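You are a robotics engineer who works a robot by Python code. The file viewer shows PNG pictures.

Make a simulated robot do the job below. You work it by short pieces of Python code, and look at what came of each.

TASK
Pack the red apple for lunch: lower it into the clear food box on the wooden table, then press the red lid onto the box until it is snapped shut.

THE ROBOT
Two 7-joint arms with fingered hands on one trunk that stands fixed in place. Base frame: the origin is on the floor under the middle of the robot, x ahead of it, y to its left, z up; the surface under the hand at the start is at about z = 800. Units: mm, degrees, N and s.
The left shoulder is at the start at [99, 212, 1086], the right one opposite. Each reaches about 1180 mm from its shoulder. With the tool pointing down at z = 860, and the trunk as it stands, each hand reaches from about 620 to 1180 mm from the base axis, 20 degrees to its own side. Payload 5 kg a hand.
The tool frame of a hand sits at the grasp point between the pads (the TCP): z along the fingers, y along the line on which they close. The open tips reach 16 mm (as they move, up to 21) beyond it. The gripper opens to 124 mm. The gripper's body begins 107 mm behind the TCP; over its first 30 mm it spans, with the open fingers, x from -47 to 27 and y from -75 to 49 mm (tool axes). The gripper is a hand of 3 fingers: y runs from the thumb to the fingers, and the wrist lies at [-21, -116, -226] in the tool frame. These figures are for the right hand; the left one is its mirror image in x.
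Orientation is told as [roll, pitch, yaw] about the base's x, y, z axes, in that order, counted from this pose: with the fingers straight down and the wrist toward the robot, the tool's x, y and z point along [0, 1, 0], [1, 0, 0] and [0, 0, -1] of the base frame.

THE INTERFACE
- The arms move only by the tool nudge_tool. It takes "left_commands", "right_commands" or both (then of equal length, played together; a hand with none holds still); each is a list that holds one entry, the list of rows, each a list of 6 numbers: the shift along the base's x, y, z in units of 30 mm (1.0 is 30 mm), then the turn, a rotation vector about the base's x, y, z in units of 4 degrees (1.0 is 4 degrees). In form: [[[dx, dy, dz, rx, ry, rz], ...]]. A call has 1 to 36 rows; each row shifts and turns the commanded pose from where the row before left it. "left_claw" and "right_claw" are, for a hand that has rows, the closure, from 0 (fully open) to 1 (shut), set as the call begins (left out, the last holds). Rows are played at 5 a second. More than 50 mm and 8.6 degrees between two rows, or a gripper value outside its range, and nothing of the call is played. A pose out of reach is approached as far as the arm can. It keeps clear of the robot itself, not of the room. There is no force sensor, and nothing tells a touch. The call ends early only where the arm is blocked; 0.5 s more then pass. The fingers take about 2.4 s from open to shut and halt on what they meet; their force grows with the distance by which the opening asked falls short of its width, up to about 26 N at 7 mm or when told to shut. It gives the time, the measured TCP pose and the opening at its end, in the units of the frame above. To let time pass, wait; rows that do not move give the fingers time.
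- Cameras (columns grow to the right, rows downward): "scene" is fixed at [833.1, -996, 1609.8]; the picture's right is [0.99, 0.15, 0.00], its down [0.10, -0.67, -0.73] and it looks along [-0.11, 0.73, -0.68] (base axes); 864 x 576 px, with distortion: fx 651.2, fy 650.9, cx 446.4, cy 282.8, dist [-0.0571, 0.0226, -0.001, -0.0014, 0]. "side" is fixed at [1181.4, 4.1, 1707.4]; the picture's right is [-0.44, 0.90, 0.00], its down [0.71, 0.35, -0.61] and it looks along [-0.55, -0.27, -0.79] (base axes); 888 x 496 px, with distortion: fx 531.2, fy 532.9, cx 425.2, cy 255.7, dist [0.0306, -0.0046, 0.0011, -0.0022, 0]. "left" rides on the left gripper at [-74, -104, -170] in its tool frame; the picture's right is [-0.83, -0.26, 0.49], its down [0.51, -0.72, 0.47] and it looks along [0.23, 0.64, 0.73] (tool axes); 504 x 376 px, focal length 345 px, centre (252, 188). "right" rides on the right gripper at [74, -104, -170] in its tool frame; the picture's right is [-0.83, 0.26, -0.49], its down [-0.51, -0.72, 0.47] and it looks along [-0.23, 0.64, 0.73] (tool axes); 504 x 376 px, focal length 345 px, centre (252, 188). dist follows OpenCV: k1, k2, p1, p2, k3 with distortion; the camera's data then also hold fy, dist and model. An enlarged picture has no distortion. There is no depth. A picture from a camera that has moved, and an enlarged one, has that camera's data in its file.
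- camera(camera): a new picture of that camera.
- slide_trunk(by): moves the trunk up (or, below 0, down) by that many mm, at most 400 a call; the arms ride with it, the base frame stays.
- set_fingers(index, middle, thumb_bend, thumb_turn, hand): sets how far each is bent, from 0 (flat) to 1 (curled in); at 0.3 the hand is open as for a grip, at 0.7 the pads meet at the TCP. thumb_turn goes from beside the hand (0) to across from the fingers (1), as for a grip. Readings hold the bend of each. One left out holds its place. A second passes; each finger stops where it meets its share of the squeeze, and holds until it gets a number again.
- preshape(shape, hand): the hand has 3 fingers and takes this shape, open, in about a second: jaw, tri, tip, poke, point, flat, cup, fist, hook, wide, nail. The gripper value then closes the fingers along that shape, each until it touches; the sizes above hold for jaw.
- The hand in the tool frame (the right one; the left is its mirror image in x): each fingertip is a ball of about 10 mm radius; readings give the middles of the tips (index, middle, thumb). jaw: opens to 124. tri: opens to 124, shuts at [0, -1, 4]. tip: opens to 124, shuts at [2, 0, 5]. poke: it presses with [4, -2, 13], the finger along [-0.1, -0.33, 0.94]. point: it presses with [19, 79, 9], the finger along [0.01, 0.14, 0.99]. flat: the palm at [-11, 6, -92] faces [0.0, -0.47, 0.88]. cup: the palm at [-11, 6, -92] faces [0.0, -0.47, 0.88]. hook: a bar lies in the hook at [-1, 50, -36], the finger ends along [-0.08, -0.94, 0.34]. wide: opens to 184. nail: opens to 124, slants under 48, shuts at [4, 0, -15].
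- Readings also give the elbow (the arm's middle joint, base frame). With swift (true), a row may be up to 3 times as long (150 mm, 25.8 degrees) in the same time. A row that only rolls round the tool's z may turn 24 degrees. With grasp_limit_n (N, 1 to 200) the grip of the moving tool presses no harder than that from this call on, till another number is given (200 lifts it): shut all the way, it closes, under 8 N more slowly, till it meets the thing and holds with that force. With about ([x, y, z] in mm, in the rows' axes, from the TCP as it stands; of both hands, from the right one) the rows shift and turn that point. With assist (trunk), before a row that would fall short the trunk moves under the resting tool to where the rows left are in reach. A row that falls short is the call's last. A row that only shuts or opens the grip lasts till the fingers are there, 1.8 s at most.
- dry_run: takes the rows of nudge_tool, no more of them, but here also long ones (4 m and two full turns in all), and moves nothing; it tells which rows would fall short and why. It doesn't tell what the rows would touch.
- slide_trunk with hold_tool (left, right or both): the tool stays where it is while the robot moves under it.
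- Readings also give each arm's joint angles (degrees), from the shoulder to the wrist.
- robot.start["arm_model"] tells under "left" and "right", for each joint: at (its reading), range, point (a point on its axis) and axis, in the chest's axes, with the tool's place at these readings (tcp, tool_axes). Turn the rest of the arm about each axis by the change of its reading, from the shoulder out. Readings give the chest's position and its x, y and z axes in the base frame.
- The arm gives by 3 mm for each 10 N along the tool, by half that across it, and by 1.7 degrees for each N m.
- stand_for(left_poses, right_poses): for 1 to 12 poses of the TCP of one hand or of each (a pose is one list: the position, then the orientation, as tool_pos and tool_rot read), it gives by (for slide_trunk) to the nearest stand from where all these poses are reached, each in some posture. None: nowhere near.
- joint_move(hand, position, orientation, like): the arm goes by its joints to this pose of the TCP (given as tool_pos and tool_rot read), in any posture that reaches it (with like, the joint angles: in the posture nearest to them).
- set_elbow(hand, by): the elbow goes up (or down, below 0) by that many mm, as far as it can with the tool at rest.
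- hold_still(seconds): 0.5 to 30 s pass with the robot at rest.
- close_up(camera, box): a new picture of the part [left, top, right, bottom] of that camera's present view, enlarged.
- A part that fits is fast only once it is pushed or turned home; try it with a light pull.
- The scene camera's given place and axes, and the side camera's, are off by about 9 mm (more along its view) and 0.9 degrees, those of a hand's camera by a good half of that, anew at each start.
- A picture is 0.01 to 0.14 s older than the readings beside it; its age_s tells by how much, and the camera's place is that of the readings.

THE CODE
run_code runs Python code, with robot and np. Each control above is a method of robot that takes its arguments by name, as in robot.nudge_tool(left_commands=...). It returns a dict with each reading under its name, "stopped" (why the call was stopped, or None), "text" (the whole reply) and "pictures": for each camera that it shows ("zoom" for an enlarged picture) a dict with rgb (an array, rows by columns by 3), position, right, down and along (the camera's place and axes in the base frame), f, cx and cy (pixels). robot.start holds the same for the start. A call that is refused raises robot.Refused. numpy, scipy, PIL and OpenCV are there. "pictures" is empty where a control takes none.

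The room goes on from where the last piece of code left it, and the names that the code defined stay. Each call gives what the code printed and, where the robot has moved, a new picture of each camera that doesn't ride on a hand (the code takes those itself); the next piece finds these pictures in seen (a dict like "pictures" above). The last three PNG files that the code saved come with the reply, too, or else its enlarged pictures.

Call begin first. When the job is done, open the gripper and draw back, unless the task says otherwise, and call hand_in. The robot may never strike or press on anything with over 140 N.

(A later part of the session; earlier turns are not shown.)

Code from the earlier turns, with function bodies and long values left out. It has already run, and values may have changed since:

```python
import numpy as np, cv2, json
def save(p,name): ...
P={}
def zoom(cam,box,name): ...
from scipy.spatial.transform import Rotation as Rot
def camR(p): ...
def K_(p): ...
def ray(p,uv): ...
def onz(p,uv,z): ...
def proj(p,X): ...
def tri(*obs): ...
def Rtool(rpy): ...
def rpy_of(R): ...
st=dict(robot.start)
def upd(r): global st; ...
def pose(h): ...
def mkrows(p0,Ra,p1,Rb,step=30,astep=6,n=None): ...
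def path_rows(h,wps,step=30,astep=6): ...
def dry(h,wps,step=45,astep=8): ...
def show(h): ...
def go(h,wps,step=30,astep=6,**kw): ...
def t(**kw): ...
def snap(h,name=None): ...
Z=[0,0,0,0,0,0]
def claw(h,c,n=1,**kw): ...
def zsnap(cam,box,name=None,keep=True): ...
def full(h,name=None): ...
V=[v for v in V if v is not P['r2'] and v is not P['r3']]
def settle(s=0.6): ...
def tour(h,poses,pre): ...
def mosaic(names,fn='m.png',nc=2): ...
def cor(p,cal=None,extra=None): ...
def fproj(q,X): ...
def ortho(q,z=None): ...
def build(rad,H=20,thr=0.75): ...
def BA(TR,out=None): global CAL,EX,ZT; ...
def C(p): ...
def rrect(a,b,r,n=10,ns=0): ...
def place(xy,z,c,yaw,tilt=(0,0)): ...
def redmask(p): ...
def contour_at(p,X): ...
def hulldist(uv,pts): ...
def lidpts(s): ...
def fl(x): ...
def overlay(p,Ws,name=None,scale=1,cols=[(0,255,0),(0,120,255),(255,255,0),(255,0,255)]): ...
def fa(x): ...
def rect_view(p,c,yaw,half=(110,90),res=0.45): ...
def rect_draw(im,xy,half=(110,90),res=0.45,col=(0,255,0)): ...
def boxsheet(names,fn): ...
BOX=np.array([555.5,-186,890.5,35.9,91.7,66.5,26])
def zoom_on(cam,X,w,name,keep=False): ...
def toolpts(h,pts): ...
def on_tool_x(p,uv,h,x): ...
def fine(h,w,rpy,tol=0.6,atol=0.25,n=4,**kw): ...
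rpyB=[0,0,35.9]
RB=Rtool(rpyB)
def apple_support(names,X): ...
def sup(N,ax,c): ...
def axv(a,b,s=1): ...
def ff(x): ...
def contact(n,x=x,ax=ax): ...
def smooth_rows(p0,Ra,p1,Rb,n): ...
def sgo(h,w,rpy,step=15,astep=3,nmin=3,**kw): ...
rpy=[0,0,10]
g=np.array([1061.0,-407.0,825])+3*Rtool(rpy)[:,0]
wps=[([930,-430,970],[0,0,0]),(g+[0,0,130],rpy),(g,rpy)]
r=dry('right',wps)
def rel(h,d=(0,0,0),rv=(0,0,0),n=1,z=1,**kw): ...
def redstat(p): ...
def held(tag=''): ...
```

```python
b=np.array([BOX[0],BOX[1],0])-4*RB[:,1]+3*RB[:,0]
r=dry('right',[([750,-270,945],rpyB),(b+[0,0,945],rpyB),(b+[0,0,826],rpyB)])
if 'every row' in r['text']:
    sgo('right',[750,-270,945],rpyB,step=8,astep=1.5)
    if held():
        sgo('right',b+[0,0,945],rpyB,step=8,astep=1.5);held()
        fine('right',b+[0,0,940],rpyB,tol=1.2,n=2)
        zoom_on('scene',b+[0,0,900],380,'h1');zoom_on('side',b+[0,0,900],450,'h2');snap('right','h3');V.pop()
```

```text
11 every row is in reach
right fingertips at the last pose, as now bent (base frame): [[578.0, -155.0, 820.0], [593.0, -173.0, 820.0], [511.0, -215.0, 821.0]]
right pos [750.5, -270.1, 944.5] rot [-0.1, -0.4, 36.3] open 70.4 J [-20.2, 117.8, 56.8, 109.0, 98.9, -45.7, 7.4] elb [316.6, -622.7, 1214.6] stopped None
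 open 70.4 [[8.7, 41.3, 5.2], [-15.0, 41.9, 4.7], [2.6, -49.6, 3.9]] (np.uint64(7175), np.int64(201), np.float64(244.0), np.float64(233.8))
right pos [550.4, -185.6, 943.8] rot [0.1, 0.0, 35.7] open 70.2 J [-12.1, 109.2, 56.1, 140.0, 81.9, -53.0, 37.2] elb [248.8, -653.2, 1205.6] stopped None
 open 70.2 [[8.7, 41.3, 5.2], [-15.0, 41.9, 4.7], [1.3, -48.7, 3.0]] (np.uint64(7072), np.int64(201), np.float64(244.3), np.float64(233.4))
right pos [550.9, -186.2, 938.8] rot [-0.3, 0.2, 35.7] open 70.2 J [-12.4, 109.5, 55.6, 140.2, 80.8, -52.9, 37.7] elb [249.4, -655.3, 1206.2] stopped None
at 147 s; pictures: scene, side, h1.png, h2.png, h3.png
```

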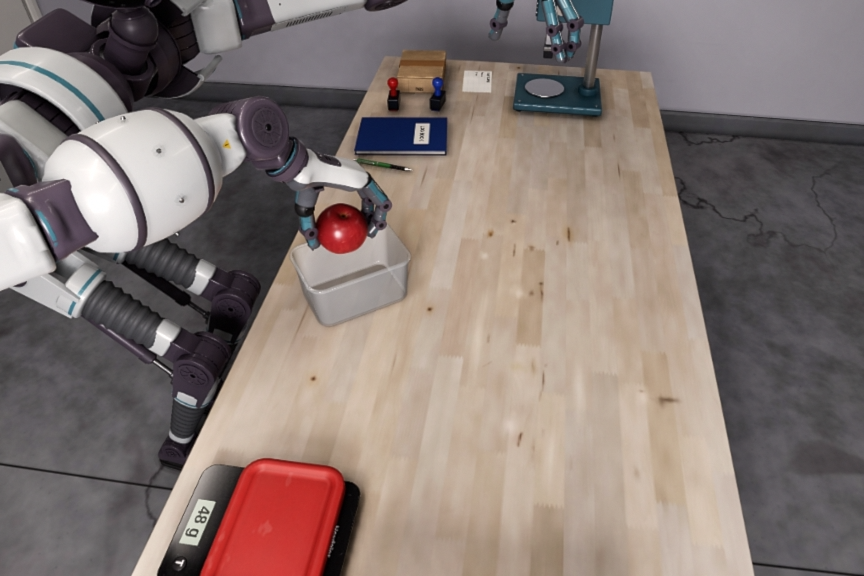

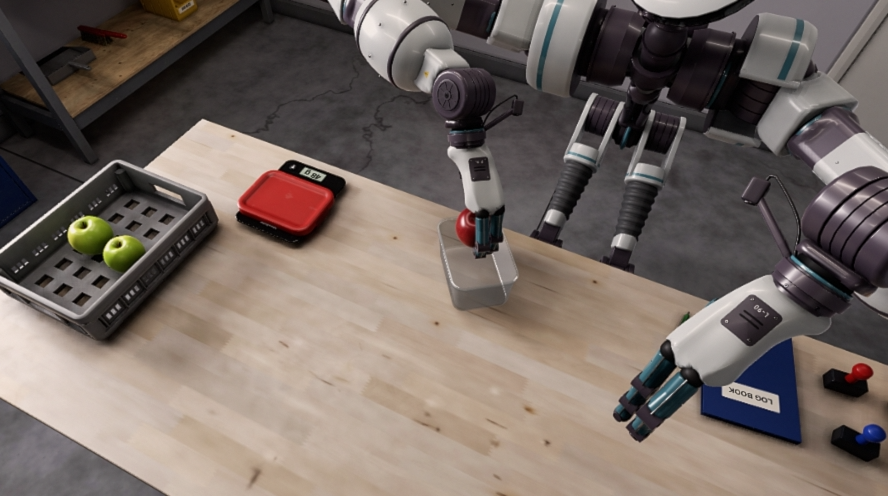

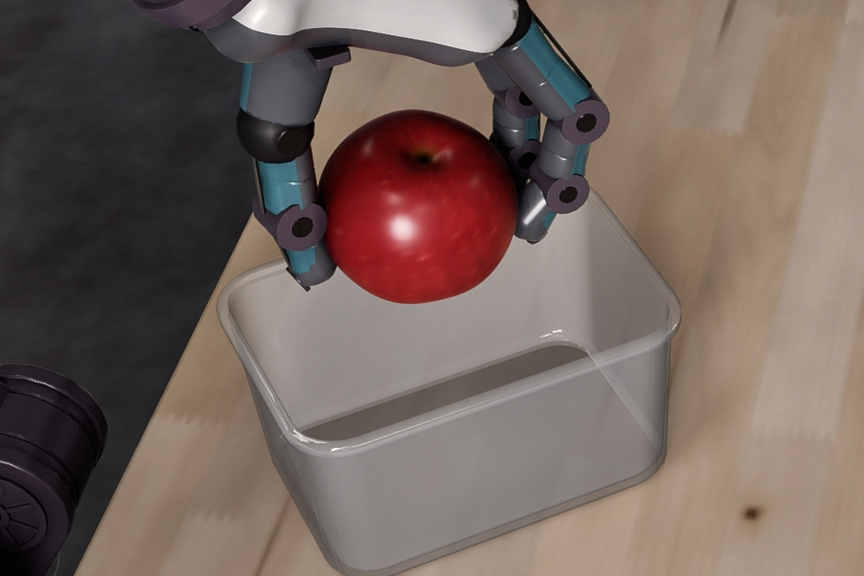

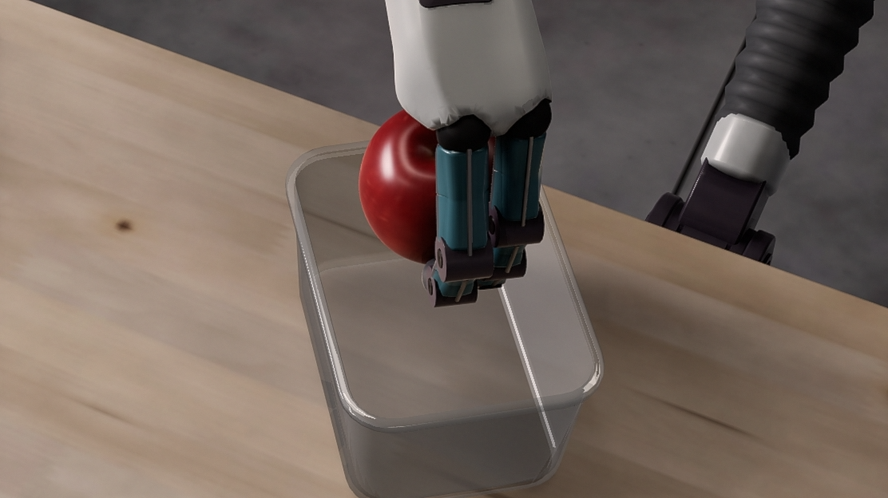

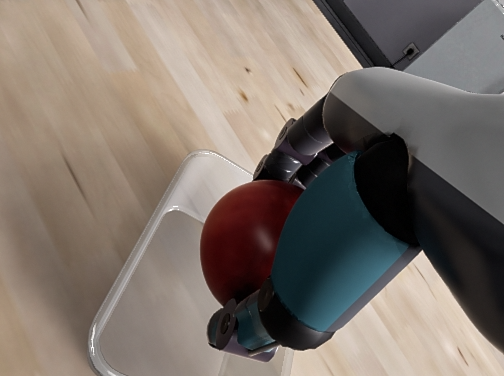

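```python
sgo('right',b+[0,0,880],rpyB,step=7);held()
sgo('right',b+[0,0,836],rpyB,step=6);held()
sgo('right',b+[0,0,828],rpyB,step=3);held()
p=zoom_on('scene',b+[0,0,860],330,'h1');zoom_on('side',b+[0,0,860],400,'h2');snap('right','h3');V.pop()
def rimW(B=None,n=5,ns=6):
    B=BOX if B is None else B
    return place(rrect(*B[4:7],n=n,ns=ns)[0],0,B[:3],B[3])
overlay('h1',[rimW()],'h1.png');overlay('h2',[rimW()],'h2.png');overlay('h3',[rimW()],'h3.png',scale=1.5)
```

```text
right pos [549.1, -186.1, 880.5] rot [0.2, 0.1, 36.1] open 70.2 J [-18.6, 109.2, 52.6, 140.8, 71.2, -48.6, 40.5] elb [259.3, -654.1, 1183.2] stopped None
 open 70.2 [[8.7, 41.3, 5.2], [-15.0, 41.9, 4.7], [1.3, -48.7, 3.0]] (np.uint64(7203), np.int64(201), np.float64(244.1), np.float64(234.2))
right pos [550.8, -186.7, 835.7] rot [0.0, -0.2, 35.7] open 70.1 J [-23.2, 110.0, 49.8, 140.8, 61.8, -45.7, 45.4] elb [270.8, -651.8, 1172.4] stopped None
 open 70.1 [[8.7, 41.3, 5.2], [-15.0, 41.9, 4.7], [1.3, -48.7, 3.0]] (np.uint64(7050), np.int64(201), np.float64(244.0), np.float64(232.7))
right pos [550.4, -185.9, 827.6] rot [0.1, -0.2, 36.1] open 70.1 J [-23.9, 110.1, 49.3, 140.6, 60.9, -44.9, 45.3] elb [270.8, -653.8, 1169.9] stopped None
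 open 70.1 [[8.7, 41.3, 5.2], [-15.3, 41.7, 3.7], [1.3, -48.7, 3.0]] (np.uint64(7097), np.int64(201), np.float64(244.0), np.float64(232.8))
at 153 s; pictures: scene, side, h1.png, h2.png, h3.png
```

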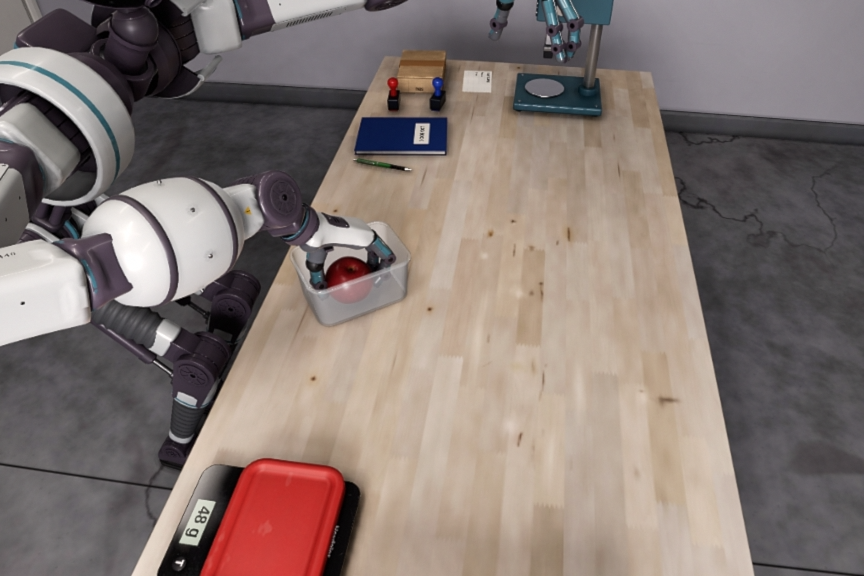

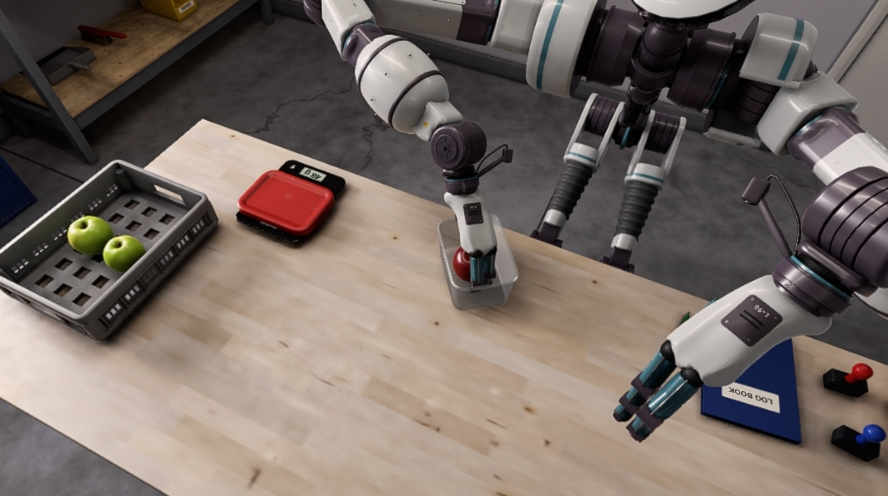

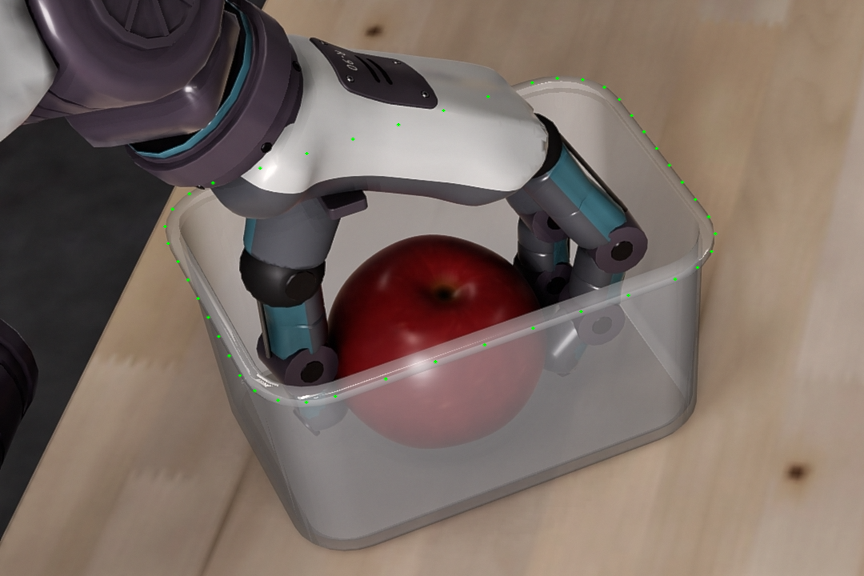

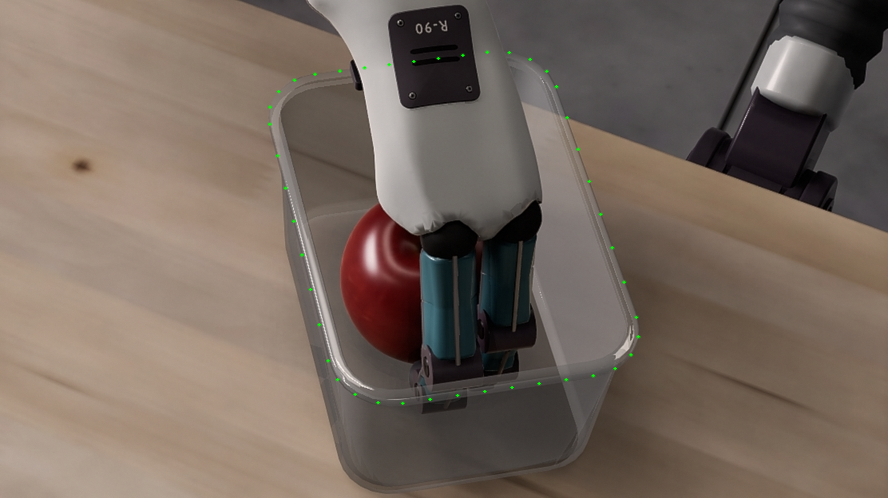

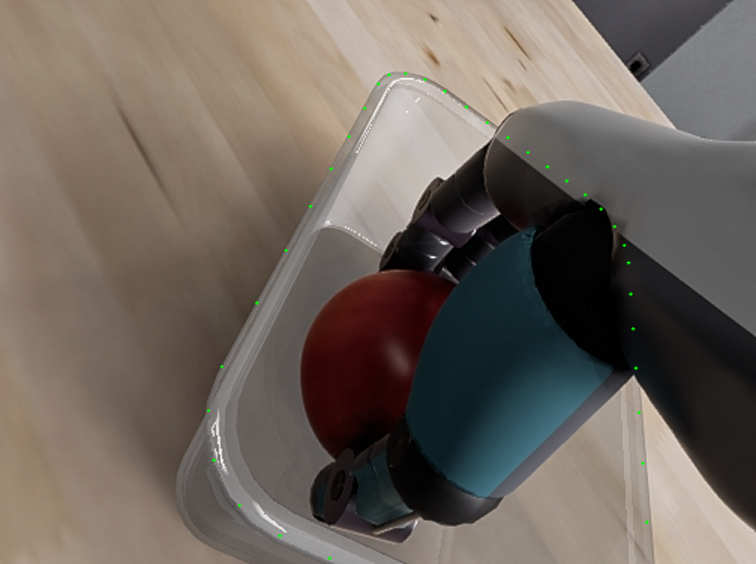

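```python
rel('right',(0,0,-1.0))
claw('right',0.38,3);claw('right',0.25,4);settle(1.0)
zoom_on('scene',b+[0,0,860],330,'h1')
sgo('right',b+[0,0,870],rpyB,step=6)
sgo('right',b+[0,0,960],rpyB,step=10)
zoom_on('scene',b+[0,0,860],330,'h2');zoom_on('side',b+[0,0,860],400,'h3')
overlay('h2',[rimW()],'h2.png');overlay('h3',[rimW()],'h3.png')
```

```text
right pos [550.4, -185.9, 827.4] rot [0.0, -0.2, 36.1] open 70.1 J [-23.9, 110.1, 49.3, 140.6, 60.8, -44.9, 45.3] elb [270.8, -653.8, 1169.9] stopped None
0.38 77.3 [0.48, 0.47, 0.43, 0.99] [[7.9, 44.1, 4.3], [-14.4, 44.4, 4.8], [1.2, -52.5, 3.7]] 154.3
0.25 93.5 [0.4, 0.4, 0.39, 0.99] [[9.2, 55.1, 4.8], [-15.2, 55.4, 5.0], [0.2, -57.7, 4.8]] 155.7
right pos [551.0, -185.7, 870.4] rot [0.2, 0.2, 35.7] open 93.5 J [-20.5, 109.6, 52.2, 140.8, 68.5, -48.0, 42.4] elb [264.3, -654.8, 1185.1] stopped None
right pos [550.3, -185.5, 960.4] rot [0.0, 0.1, 35.9] open 93.5 J [-11.8, 109.4, 57.4, 139.5, 84.0, -53.9, 36.1] elb [246.7, -651.1, 1210.9] stopped None
at 161 s; pictures: scene, side, h1.png, h2.png, h3.png
```

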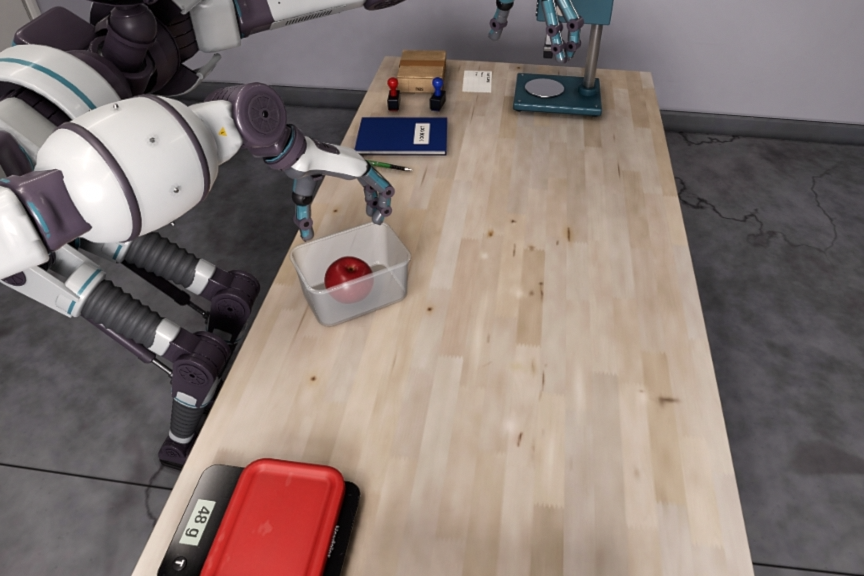

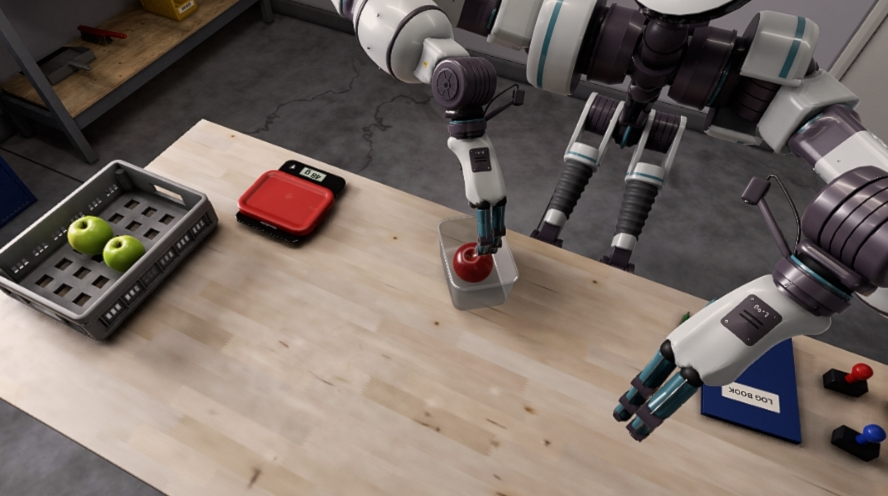

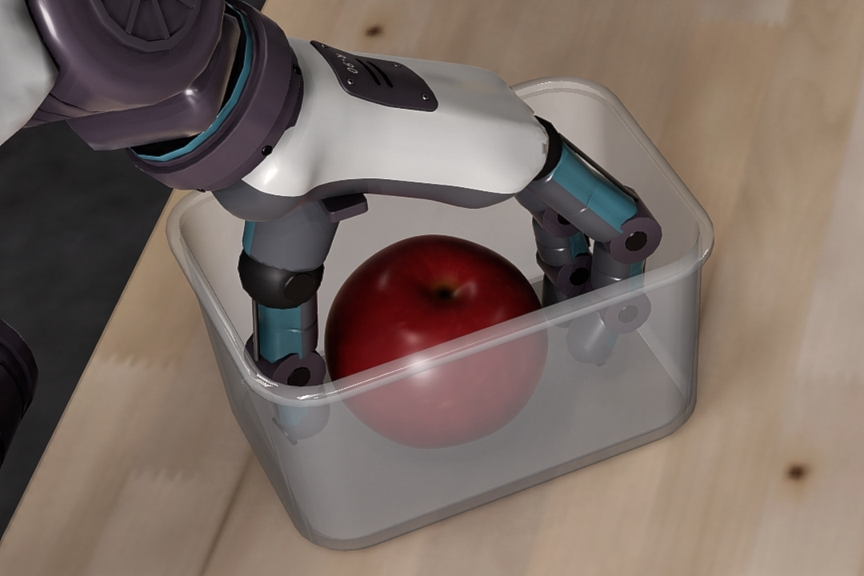

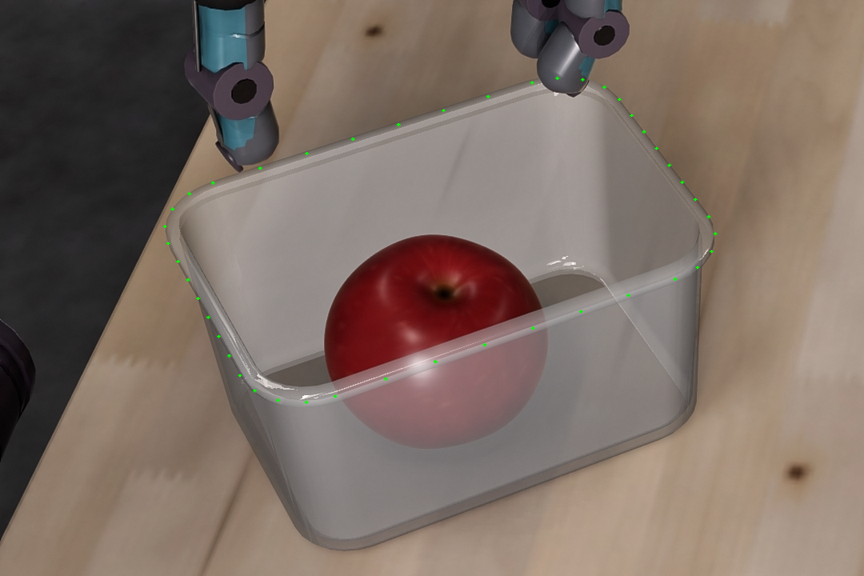

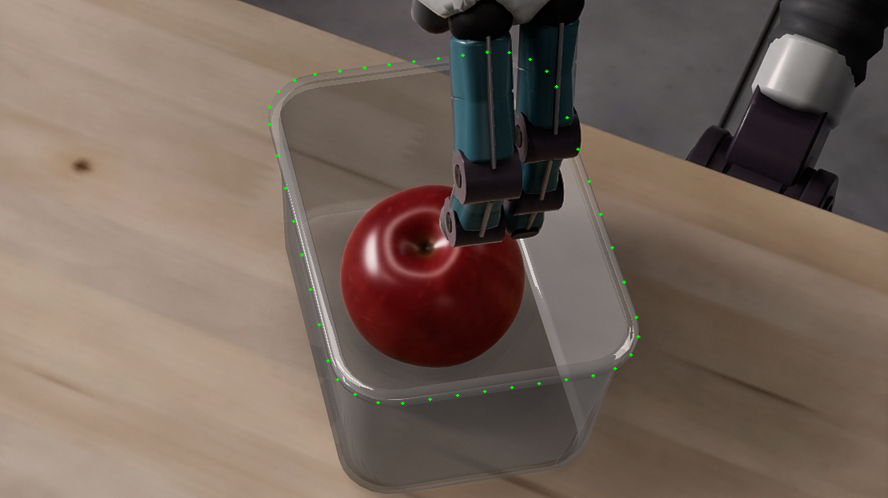

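```python
for a,bb in [((186,264),(574,144)),((252,271),(551,172)),((181,438),(461,140)),((112,430),(483,114))]: print('display',tri((C('lid_scene'),a),(C('z_lid_side'),bb)))
rpyL=[-2,-0.9,0];gl=np.array([568.5,-637.5,830.0])
wps=[(b+[0,0,990],rpyB),(gl+[0,0,150],rpyL)]
r=dry('right',wps+[(gl,rpyL),(gl+[0,0,130],rpyL),([555.5,-186,960],[0,0,-54]),([555.5,-186,880],[0,0,-54])])
if 'every row' in r['text']:
    go('right',wps,step=25,astep=4)
    upd(robot.preshape(shape='wide',hand='right'));claw('right',0.1,3,grasp_limit_n=200)
    sgo('right',gl+[0,0,40],rpyL,step=12);fine('right',gl+[0,0,40],rpyL,tol=1,n=2)
    zoom_on('scene',gl+[-20,20,10],330,'h1');zoom_on('side',gl,450,'h2');snap('right','h3');V.pop()
```

```text
display (array([ 449.57, -610.41,  818.43]), [0.7, 0.7])
display (array([ 474.05, -609.95,  818.38]), [0.2, 0.2])
display (array([ 474.76, -670.29,  818.54]), [0.0, 0.0])
display (array([ 451.06, -670.98,  818.72]), [0.1, 0.1])
32 every row is in reach
right fingertips at the last pose, as now bent (base frame): [[594.0, -227.0, 874.0], [576.0, -241.0, 874.0], [521.0, -141.0, 875.0]]
right pos [568.1, -638.4, 980.7] rot [-2.3, -0.7, 0.4] open 93.5 J [-0.5, 74.6, 61.5, 112.2, 79.5, -79.9, 7.3] elb [54.8, -681.9, 1008.5] stopped None
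0.1 164.7 [0.21, 0.21, 0.0, 1.0] [[8.3, 91.4, -9.8], [-15.7, 91.7, -8.8], [-0.3, -93.5, -10.0]] 168.1
right pos [568.0, -638.3, 868.0] rot [-1.9, -1.2, -0.2] open 164.8 J [-4.4, 69.3, 53.8, 114.0, 73.5, -69.2, 7.0] elb [23.7, -669.6, 967.8] stopped None
right pos [569.5, -638.4, 870.1] rot [-2.1, -0.5, -0.1] open 164.8 J [-4.4, 70.0, 53.6, 113.6, 73.7, -69.5, 7.2] elb [28.5, -670.9, 977.0] stopped None
at 172 s; pictures: scene, side, h1.png, h2.png, h3.png
```

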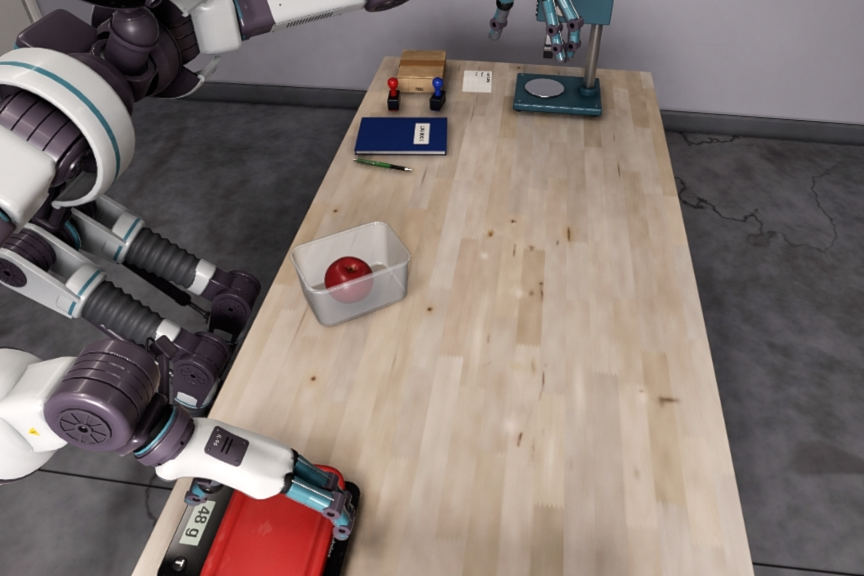

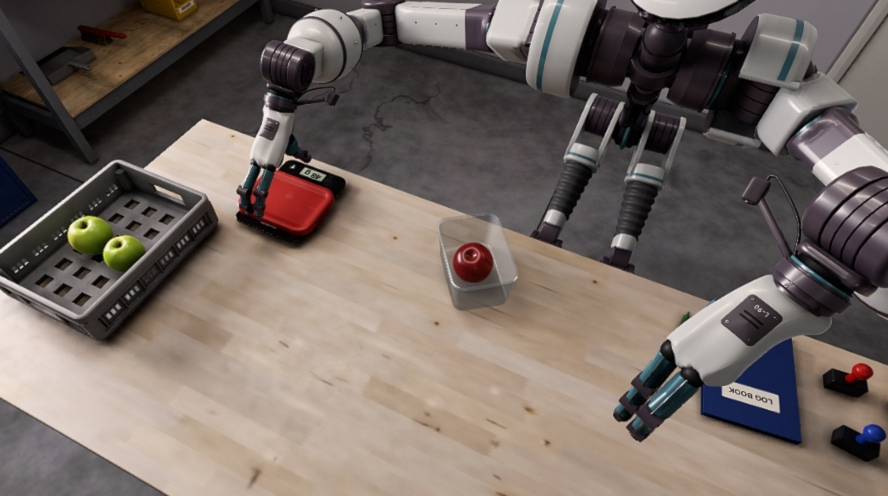

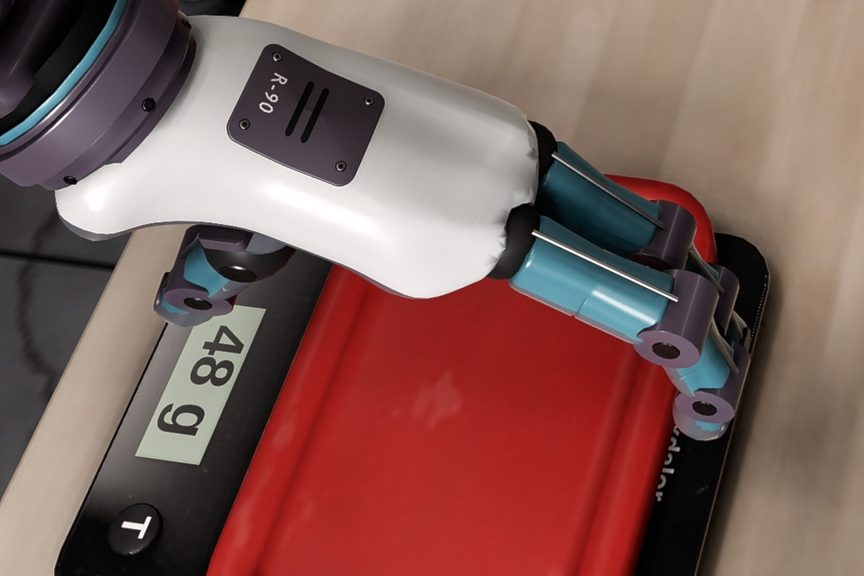

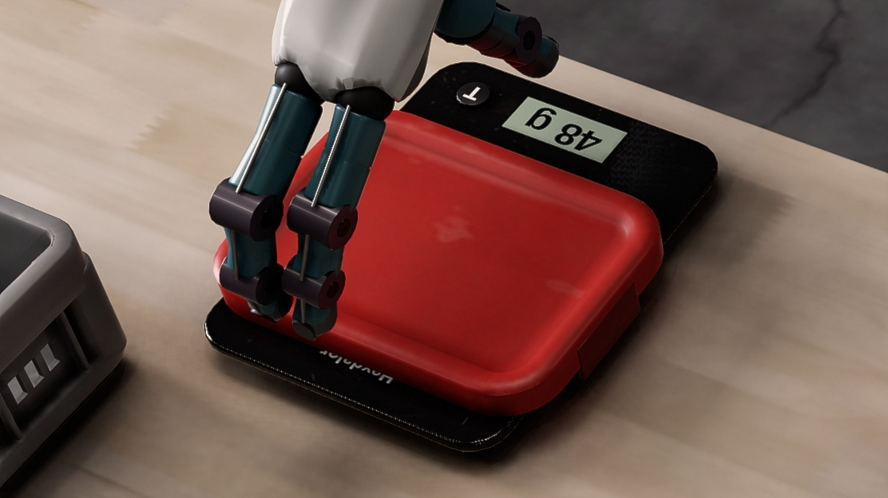

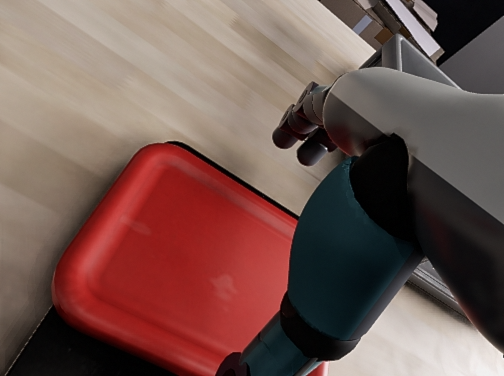

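```python
gl[2]=829.0
sgo('right',gl,rpyL,step=6);fine('right',gl,rpyL,tol=0.9,n=3)
claw('right',0.19,3)
zoom_on('scene',gl+[-20,20,10],330,'h1');zoom_on('side',gl,400,'h2');snap('right','h3');V.pop()
print(toolpts('right',st['right_fingertips']))
```

```text
right pos [570.4, -638.1, 827.9] rot [-1.9, -1.0, 0.1] open 164.8 J [-4.9, 68.3, 49.9, 113.5, 71.6, -65.2, 6.4] elb [17.4, -663.7, 965.7] stopped None
right pos [568.4, -637.9, 829.9] rot [-2.0, -0.5, 0.1] open 164.8 J [-5.0, 68.5, 49.9, 113.6, 71.6, -65.6, 6.6] elb [17.3, -668.9, 965.6] stopped None
0.19 149.4 [0.25, 0.25, 0.0, 1.0] [[8.2, 84.1, -4.9], [-15.3, 85.1, -2.9], [-0.2, -84.5, -5.4]] 176.6
[[ 652.24 -629.29  835.04]
 [ 653.29 -652.84  833.87]
 [ 483.66 -637.96  834.37]]
at 177 s; pictures: scene, side, h1.png, h2.png, h3.png
```

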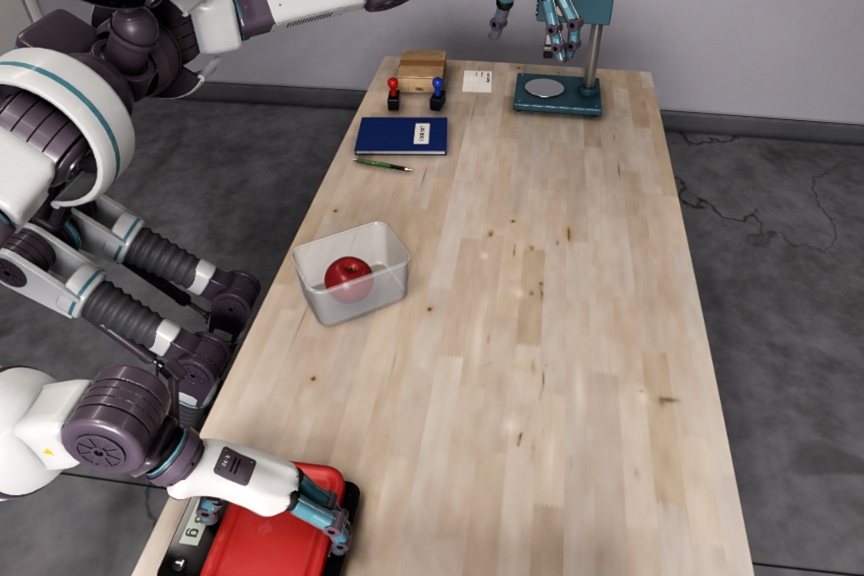

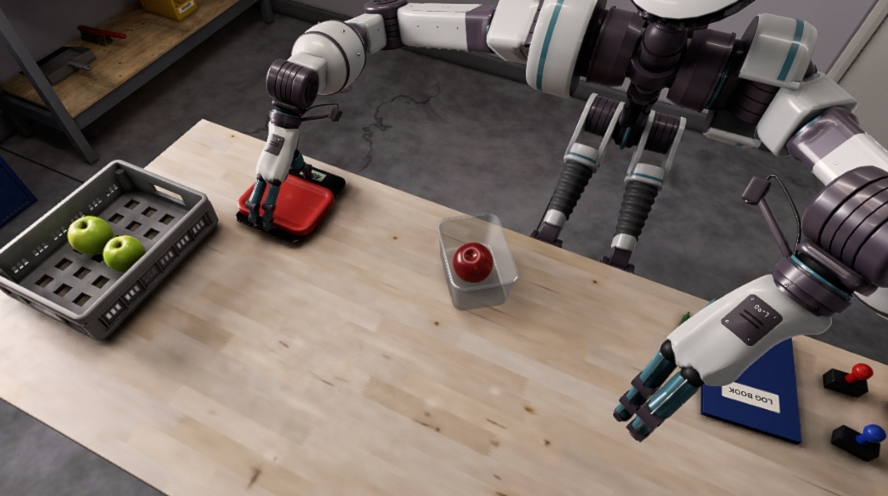

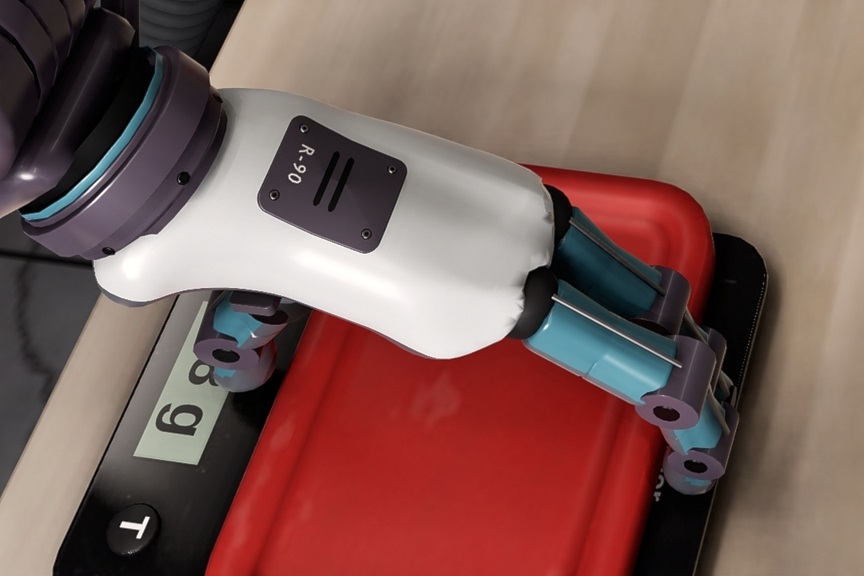

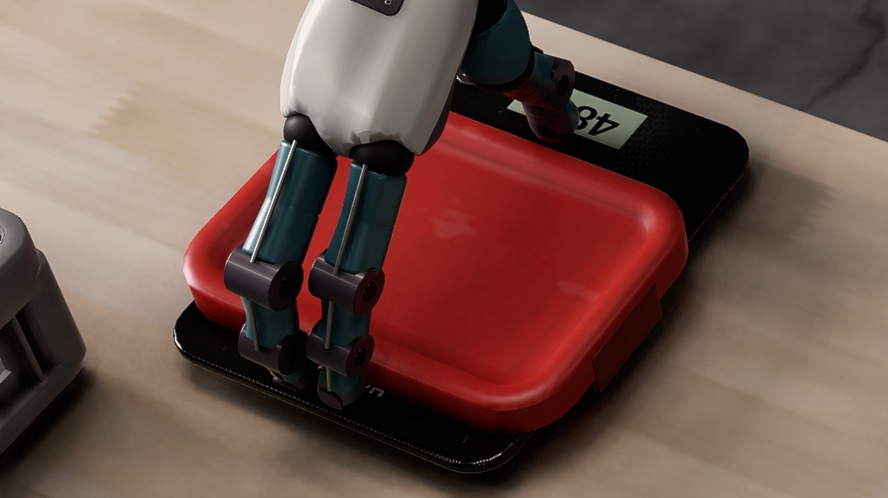

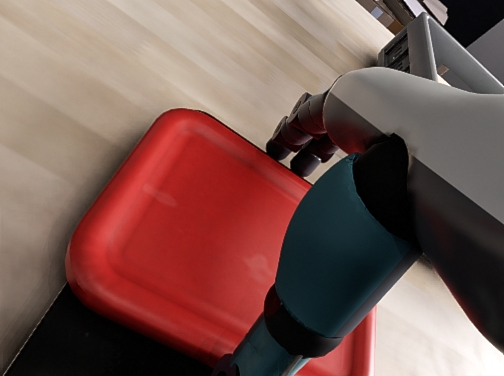

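```python
rel('right',(0,0,-2.2))
claw('right',1.0,8,grasp_limit_n=12);show('right');print(toolpts('right',st['right_fingertips']))
GL=pose('right')
zoom_on('side',gl,400,'g1');snap('right','g2');V.pop()
rel('right',(0,0,12),n=4);settle(1.0);print(st['right_opening'],st['right_fingertips'])
zoom_on('side',gl,400,'g3');snap('right','g4');V.pop()
mosaic(['g2','g4'],'m1.png');mosaic(['g1','g3'],'m2.png',nc=1);zoom_on('scene',gl+[-20,20,10],330,'h1')
```

```text
right pos [568.9, -636.8, 827.5] rot [-2.0, -0.4, 0.1] open 149.3 J [-5.0, 68.4, 49.7, 113.5, 71.5, -65.4, 6.6] elb [17.3, -668.9, 965.6] stopped None
1.0 137.2 [0.28, 0.28, 0.38, 0.97] [[9.2, 77.4, 0.3], [-15.1, 77.3, 2.3], [0.3, -78.3, -0.9]] 179.3
right pos [569.7, -636.5, 828.9] rot [-2.0, -1.0, 0.2] open 137.2 J [-4.9, 68.2, 49.8, 113.7, 71.4, -65.2, 6.6] elb [14.9, -666.6, 960.6] stopped None
[[ 647.07 -627.05  829.63]
 [ 647.07 -651.4   828.48]
 [ 491.4  -636.44  828.42]]
right pos [566.7, -636.9, 838.3] rot [-2.0, -0.5, 0.1] open 136.9 J [-4.7, 68.5, 50.7, 113.8, 72.0, -66.7, 6.6] elb [16.0, -668.3, 962.9] stopped None
136.9 [[9.6, 76.7, -0.2], [-15.1, 77.3, 2.3], [0.3, -78.3, -0.9]]
at 182 s; pictures: scene, side, m1.png, m2.png, h1.png
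```

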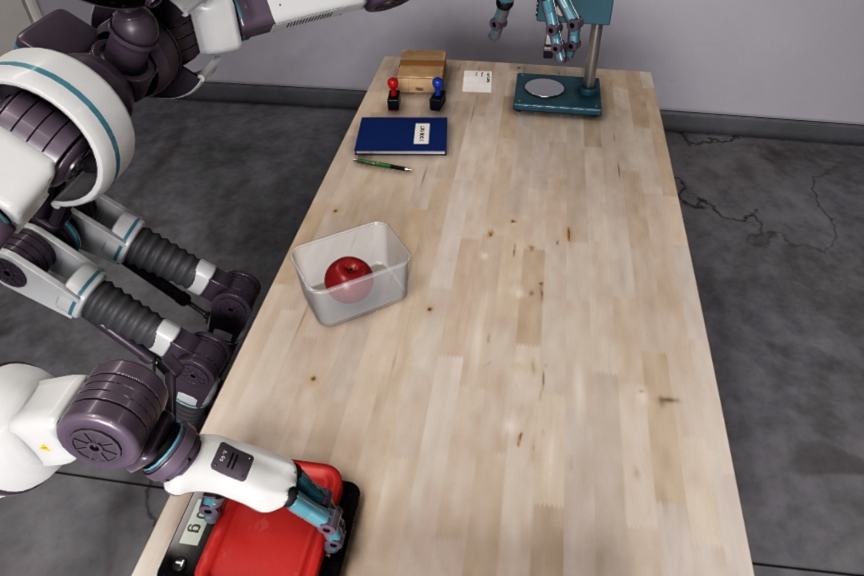

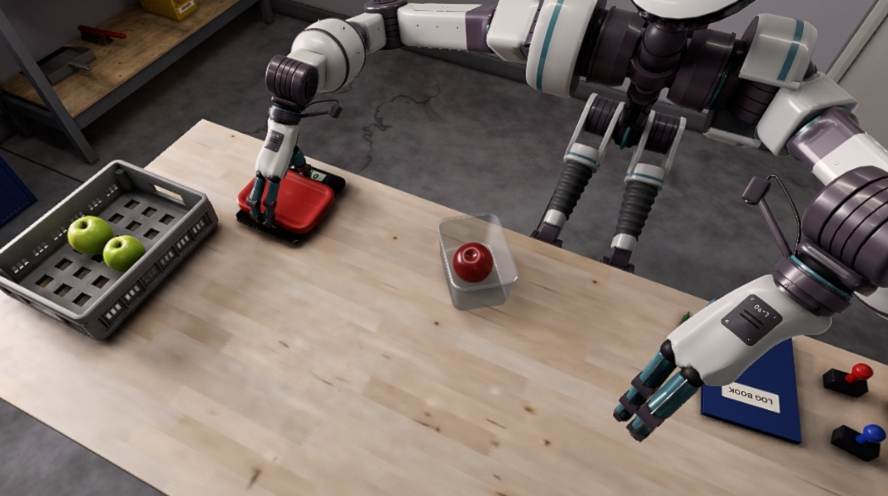

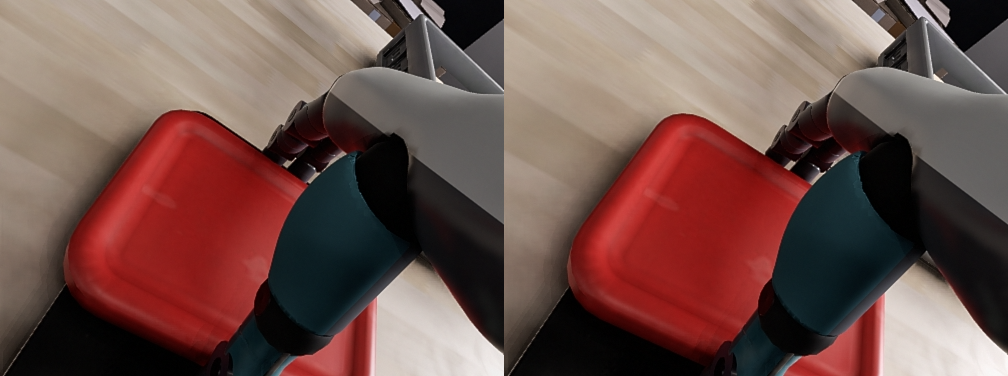

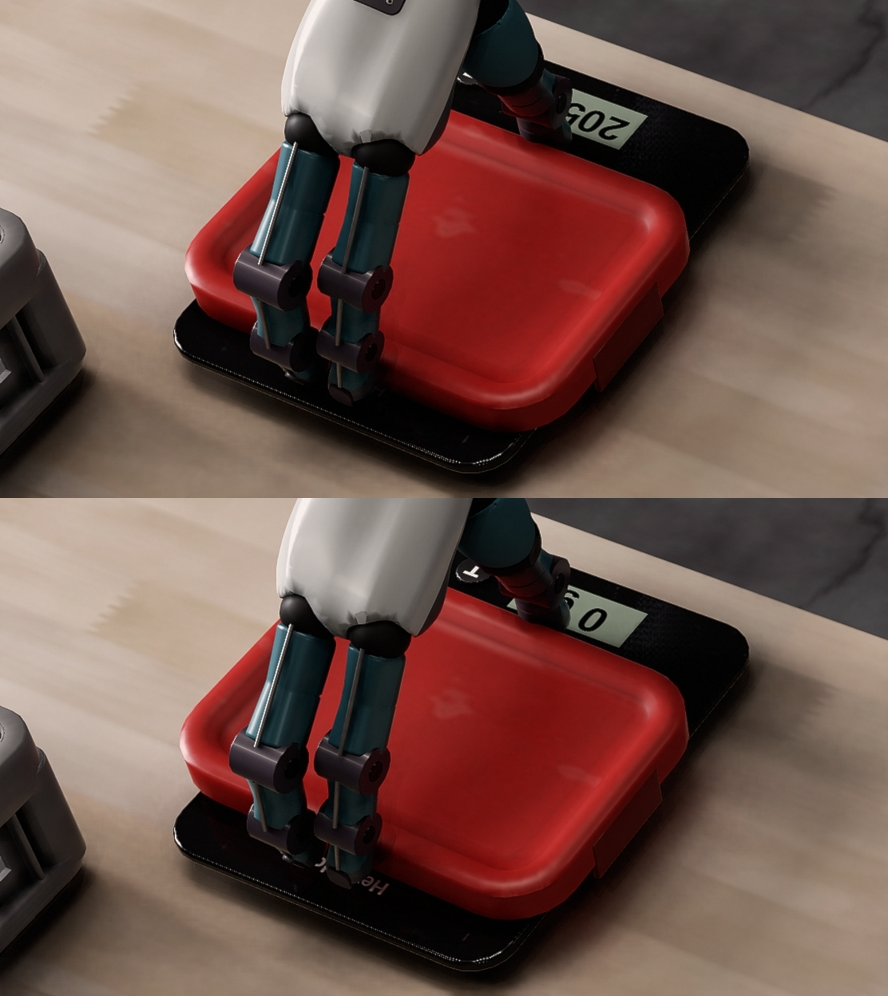

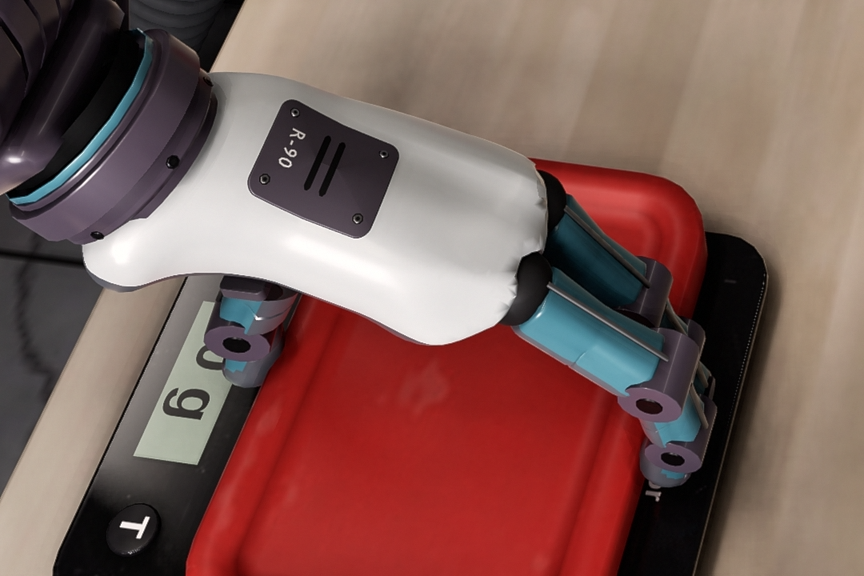

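```python
def lidstat():
    p=snap('right');V.pop();P['last']=p;m=redmask(p);m[:90]=0;m[:,215:]=0;ys,xs=np.nonzero(m)
    s=(int(m.sum()),round(xs.mean(),1),round(ys.mean(),1),int(xs.min()),int(ys.min())) if len(xs) else None
    print('lid',st['right_opening'],s);return st['right_opening']>130
lidstat();settle(3);lidstat()
sgo('right',[568,-637,870],rpyL,step=6)
if lidstat():
    sgo('right',[680,-470,865],[-2,-0.9,-20],step=8,astep=1.5);settle();lidstat()
    c=pose('right')[0]
    zoom_on('scene',c,330,'L1');zoom_on('side',c,400,'L2');zsnap('right',[0,80,400,376],'L3',keep=False)
```

```text
lid 136.9 (26976, np.float64(153.8), np.float64(242.3), 63, 114)
lid 134.4 (27015, np.float64(153.9), np.float64(243.8), 63, 116)
right pos [569.7, -636.8, 869.6] rot [-2.1, -0.9, -0.3] open 137.0 J [-3.5, 69.5, 53.2, 114.0, 73.2, -69.8, 7.2] elb [25.3, -671.6, 971.2] stopped None
lid 137.0 (26761, np.float64(154.5), np.float64(240.3), 66, 111)
right pos [680.2, -471.3, 866.9] rot [-2.2, -0.9, -19.9] open 136.6 J [-8.0, 100.7, 38.7, 120.4, 57.9, -64.9, 67.2] elb [193.6, -678.8, 1153.2] stopped None
lid 136.7 (26631, np.float64(154.6), np.float64(240.6), 65, 111)
at 192 s; pictures: scene, side, L1.png, L2.png, L3.png
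```

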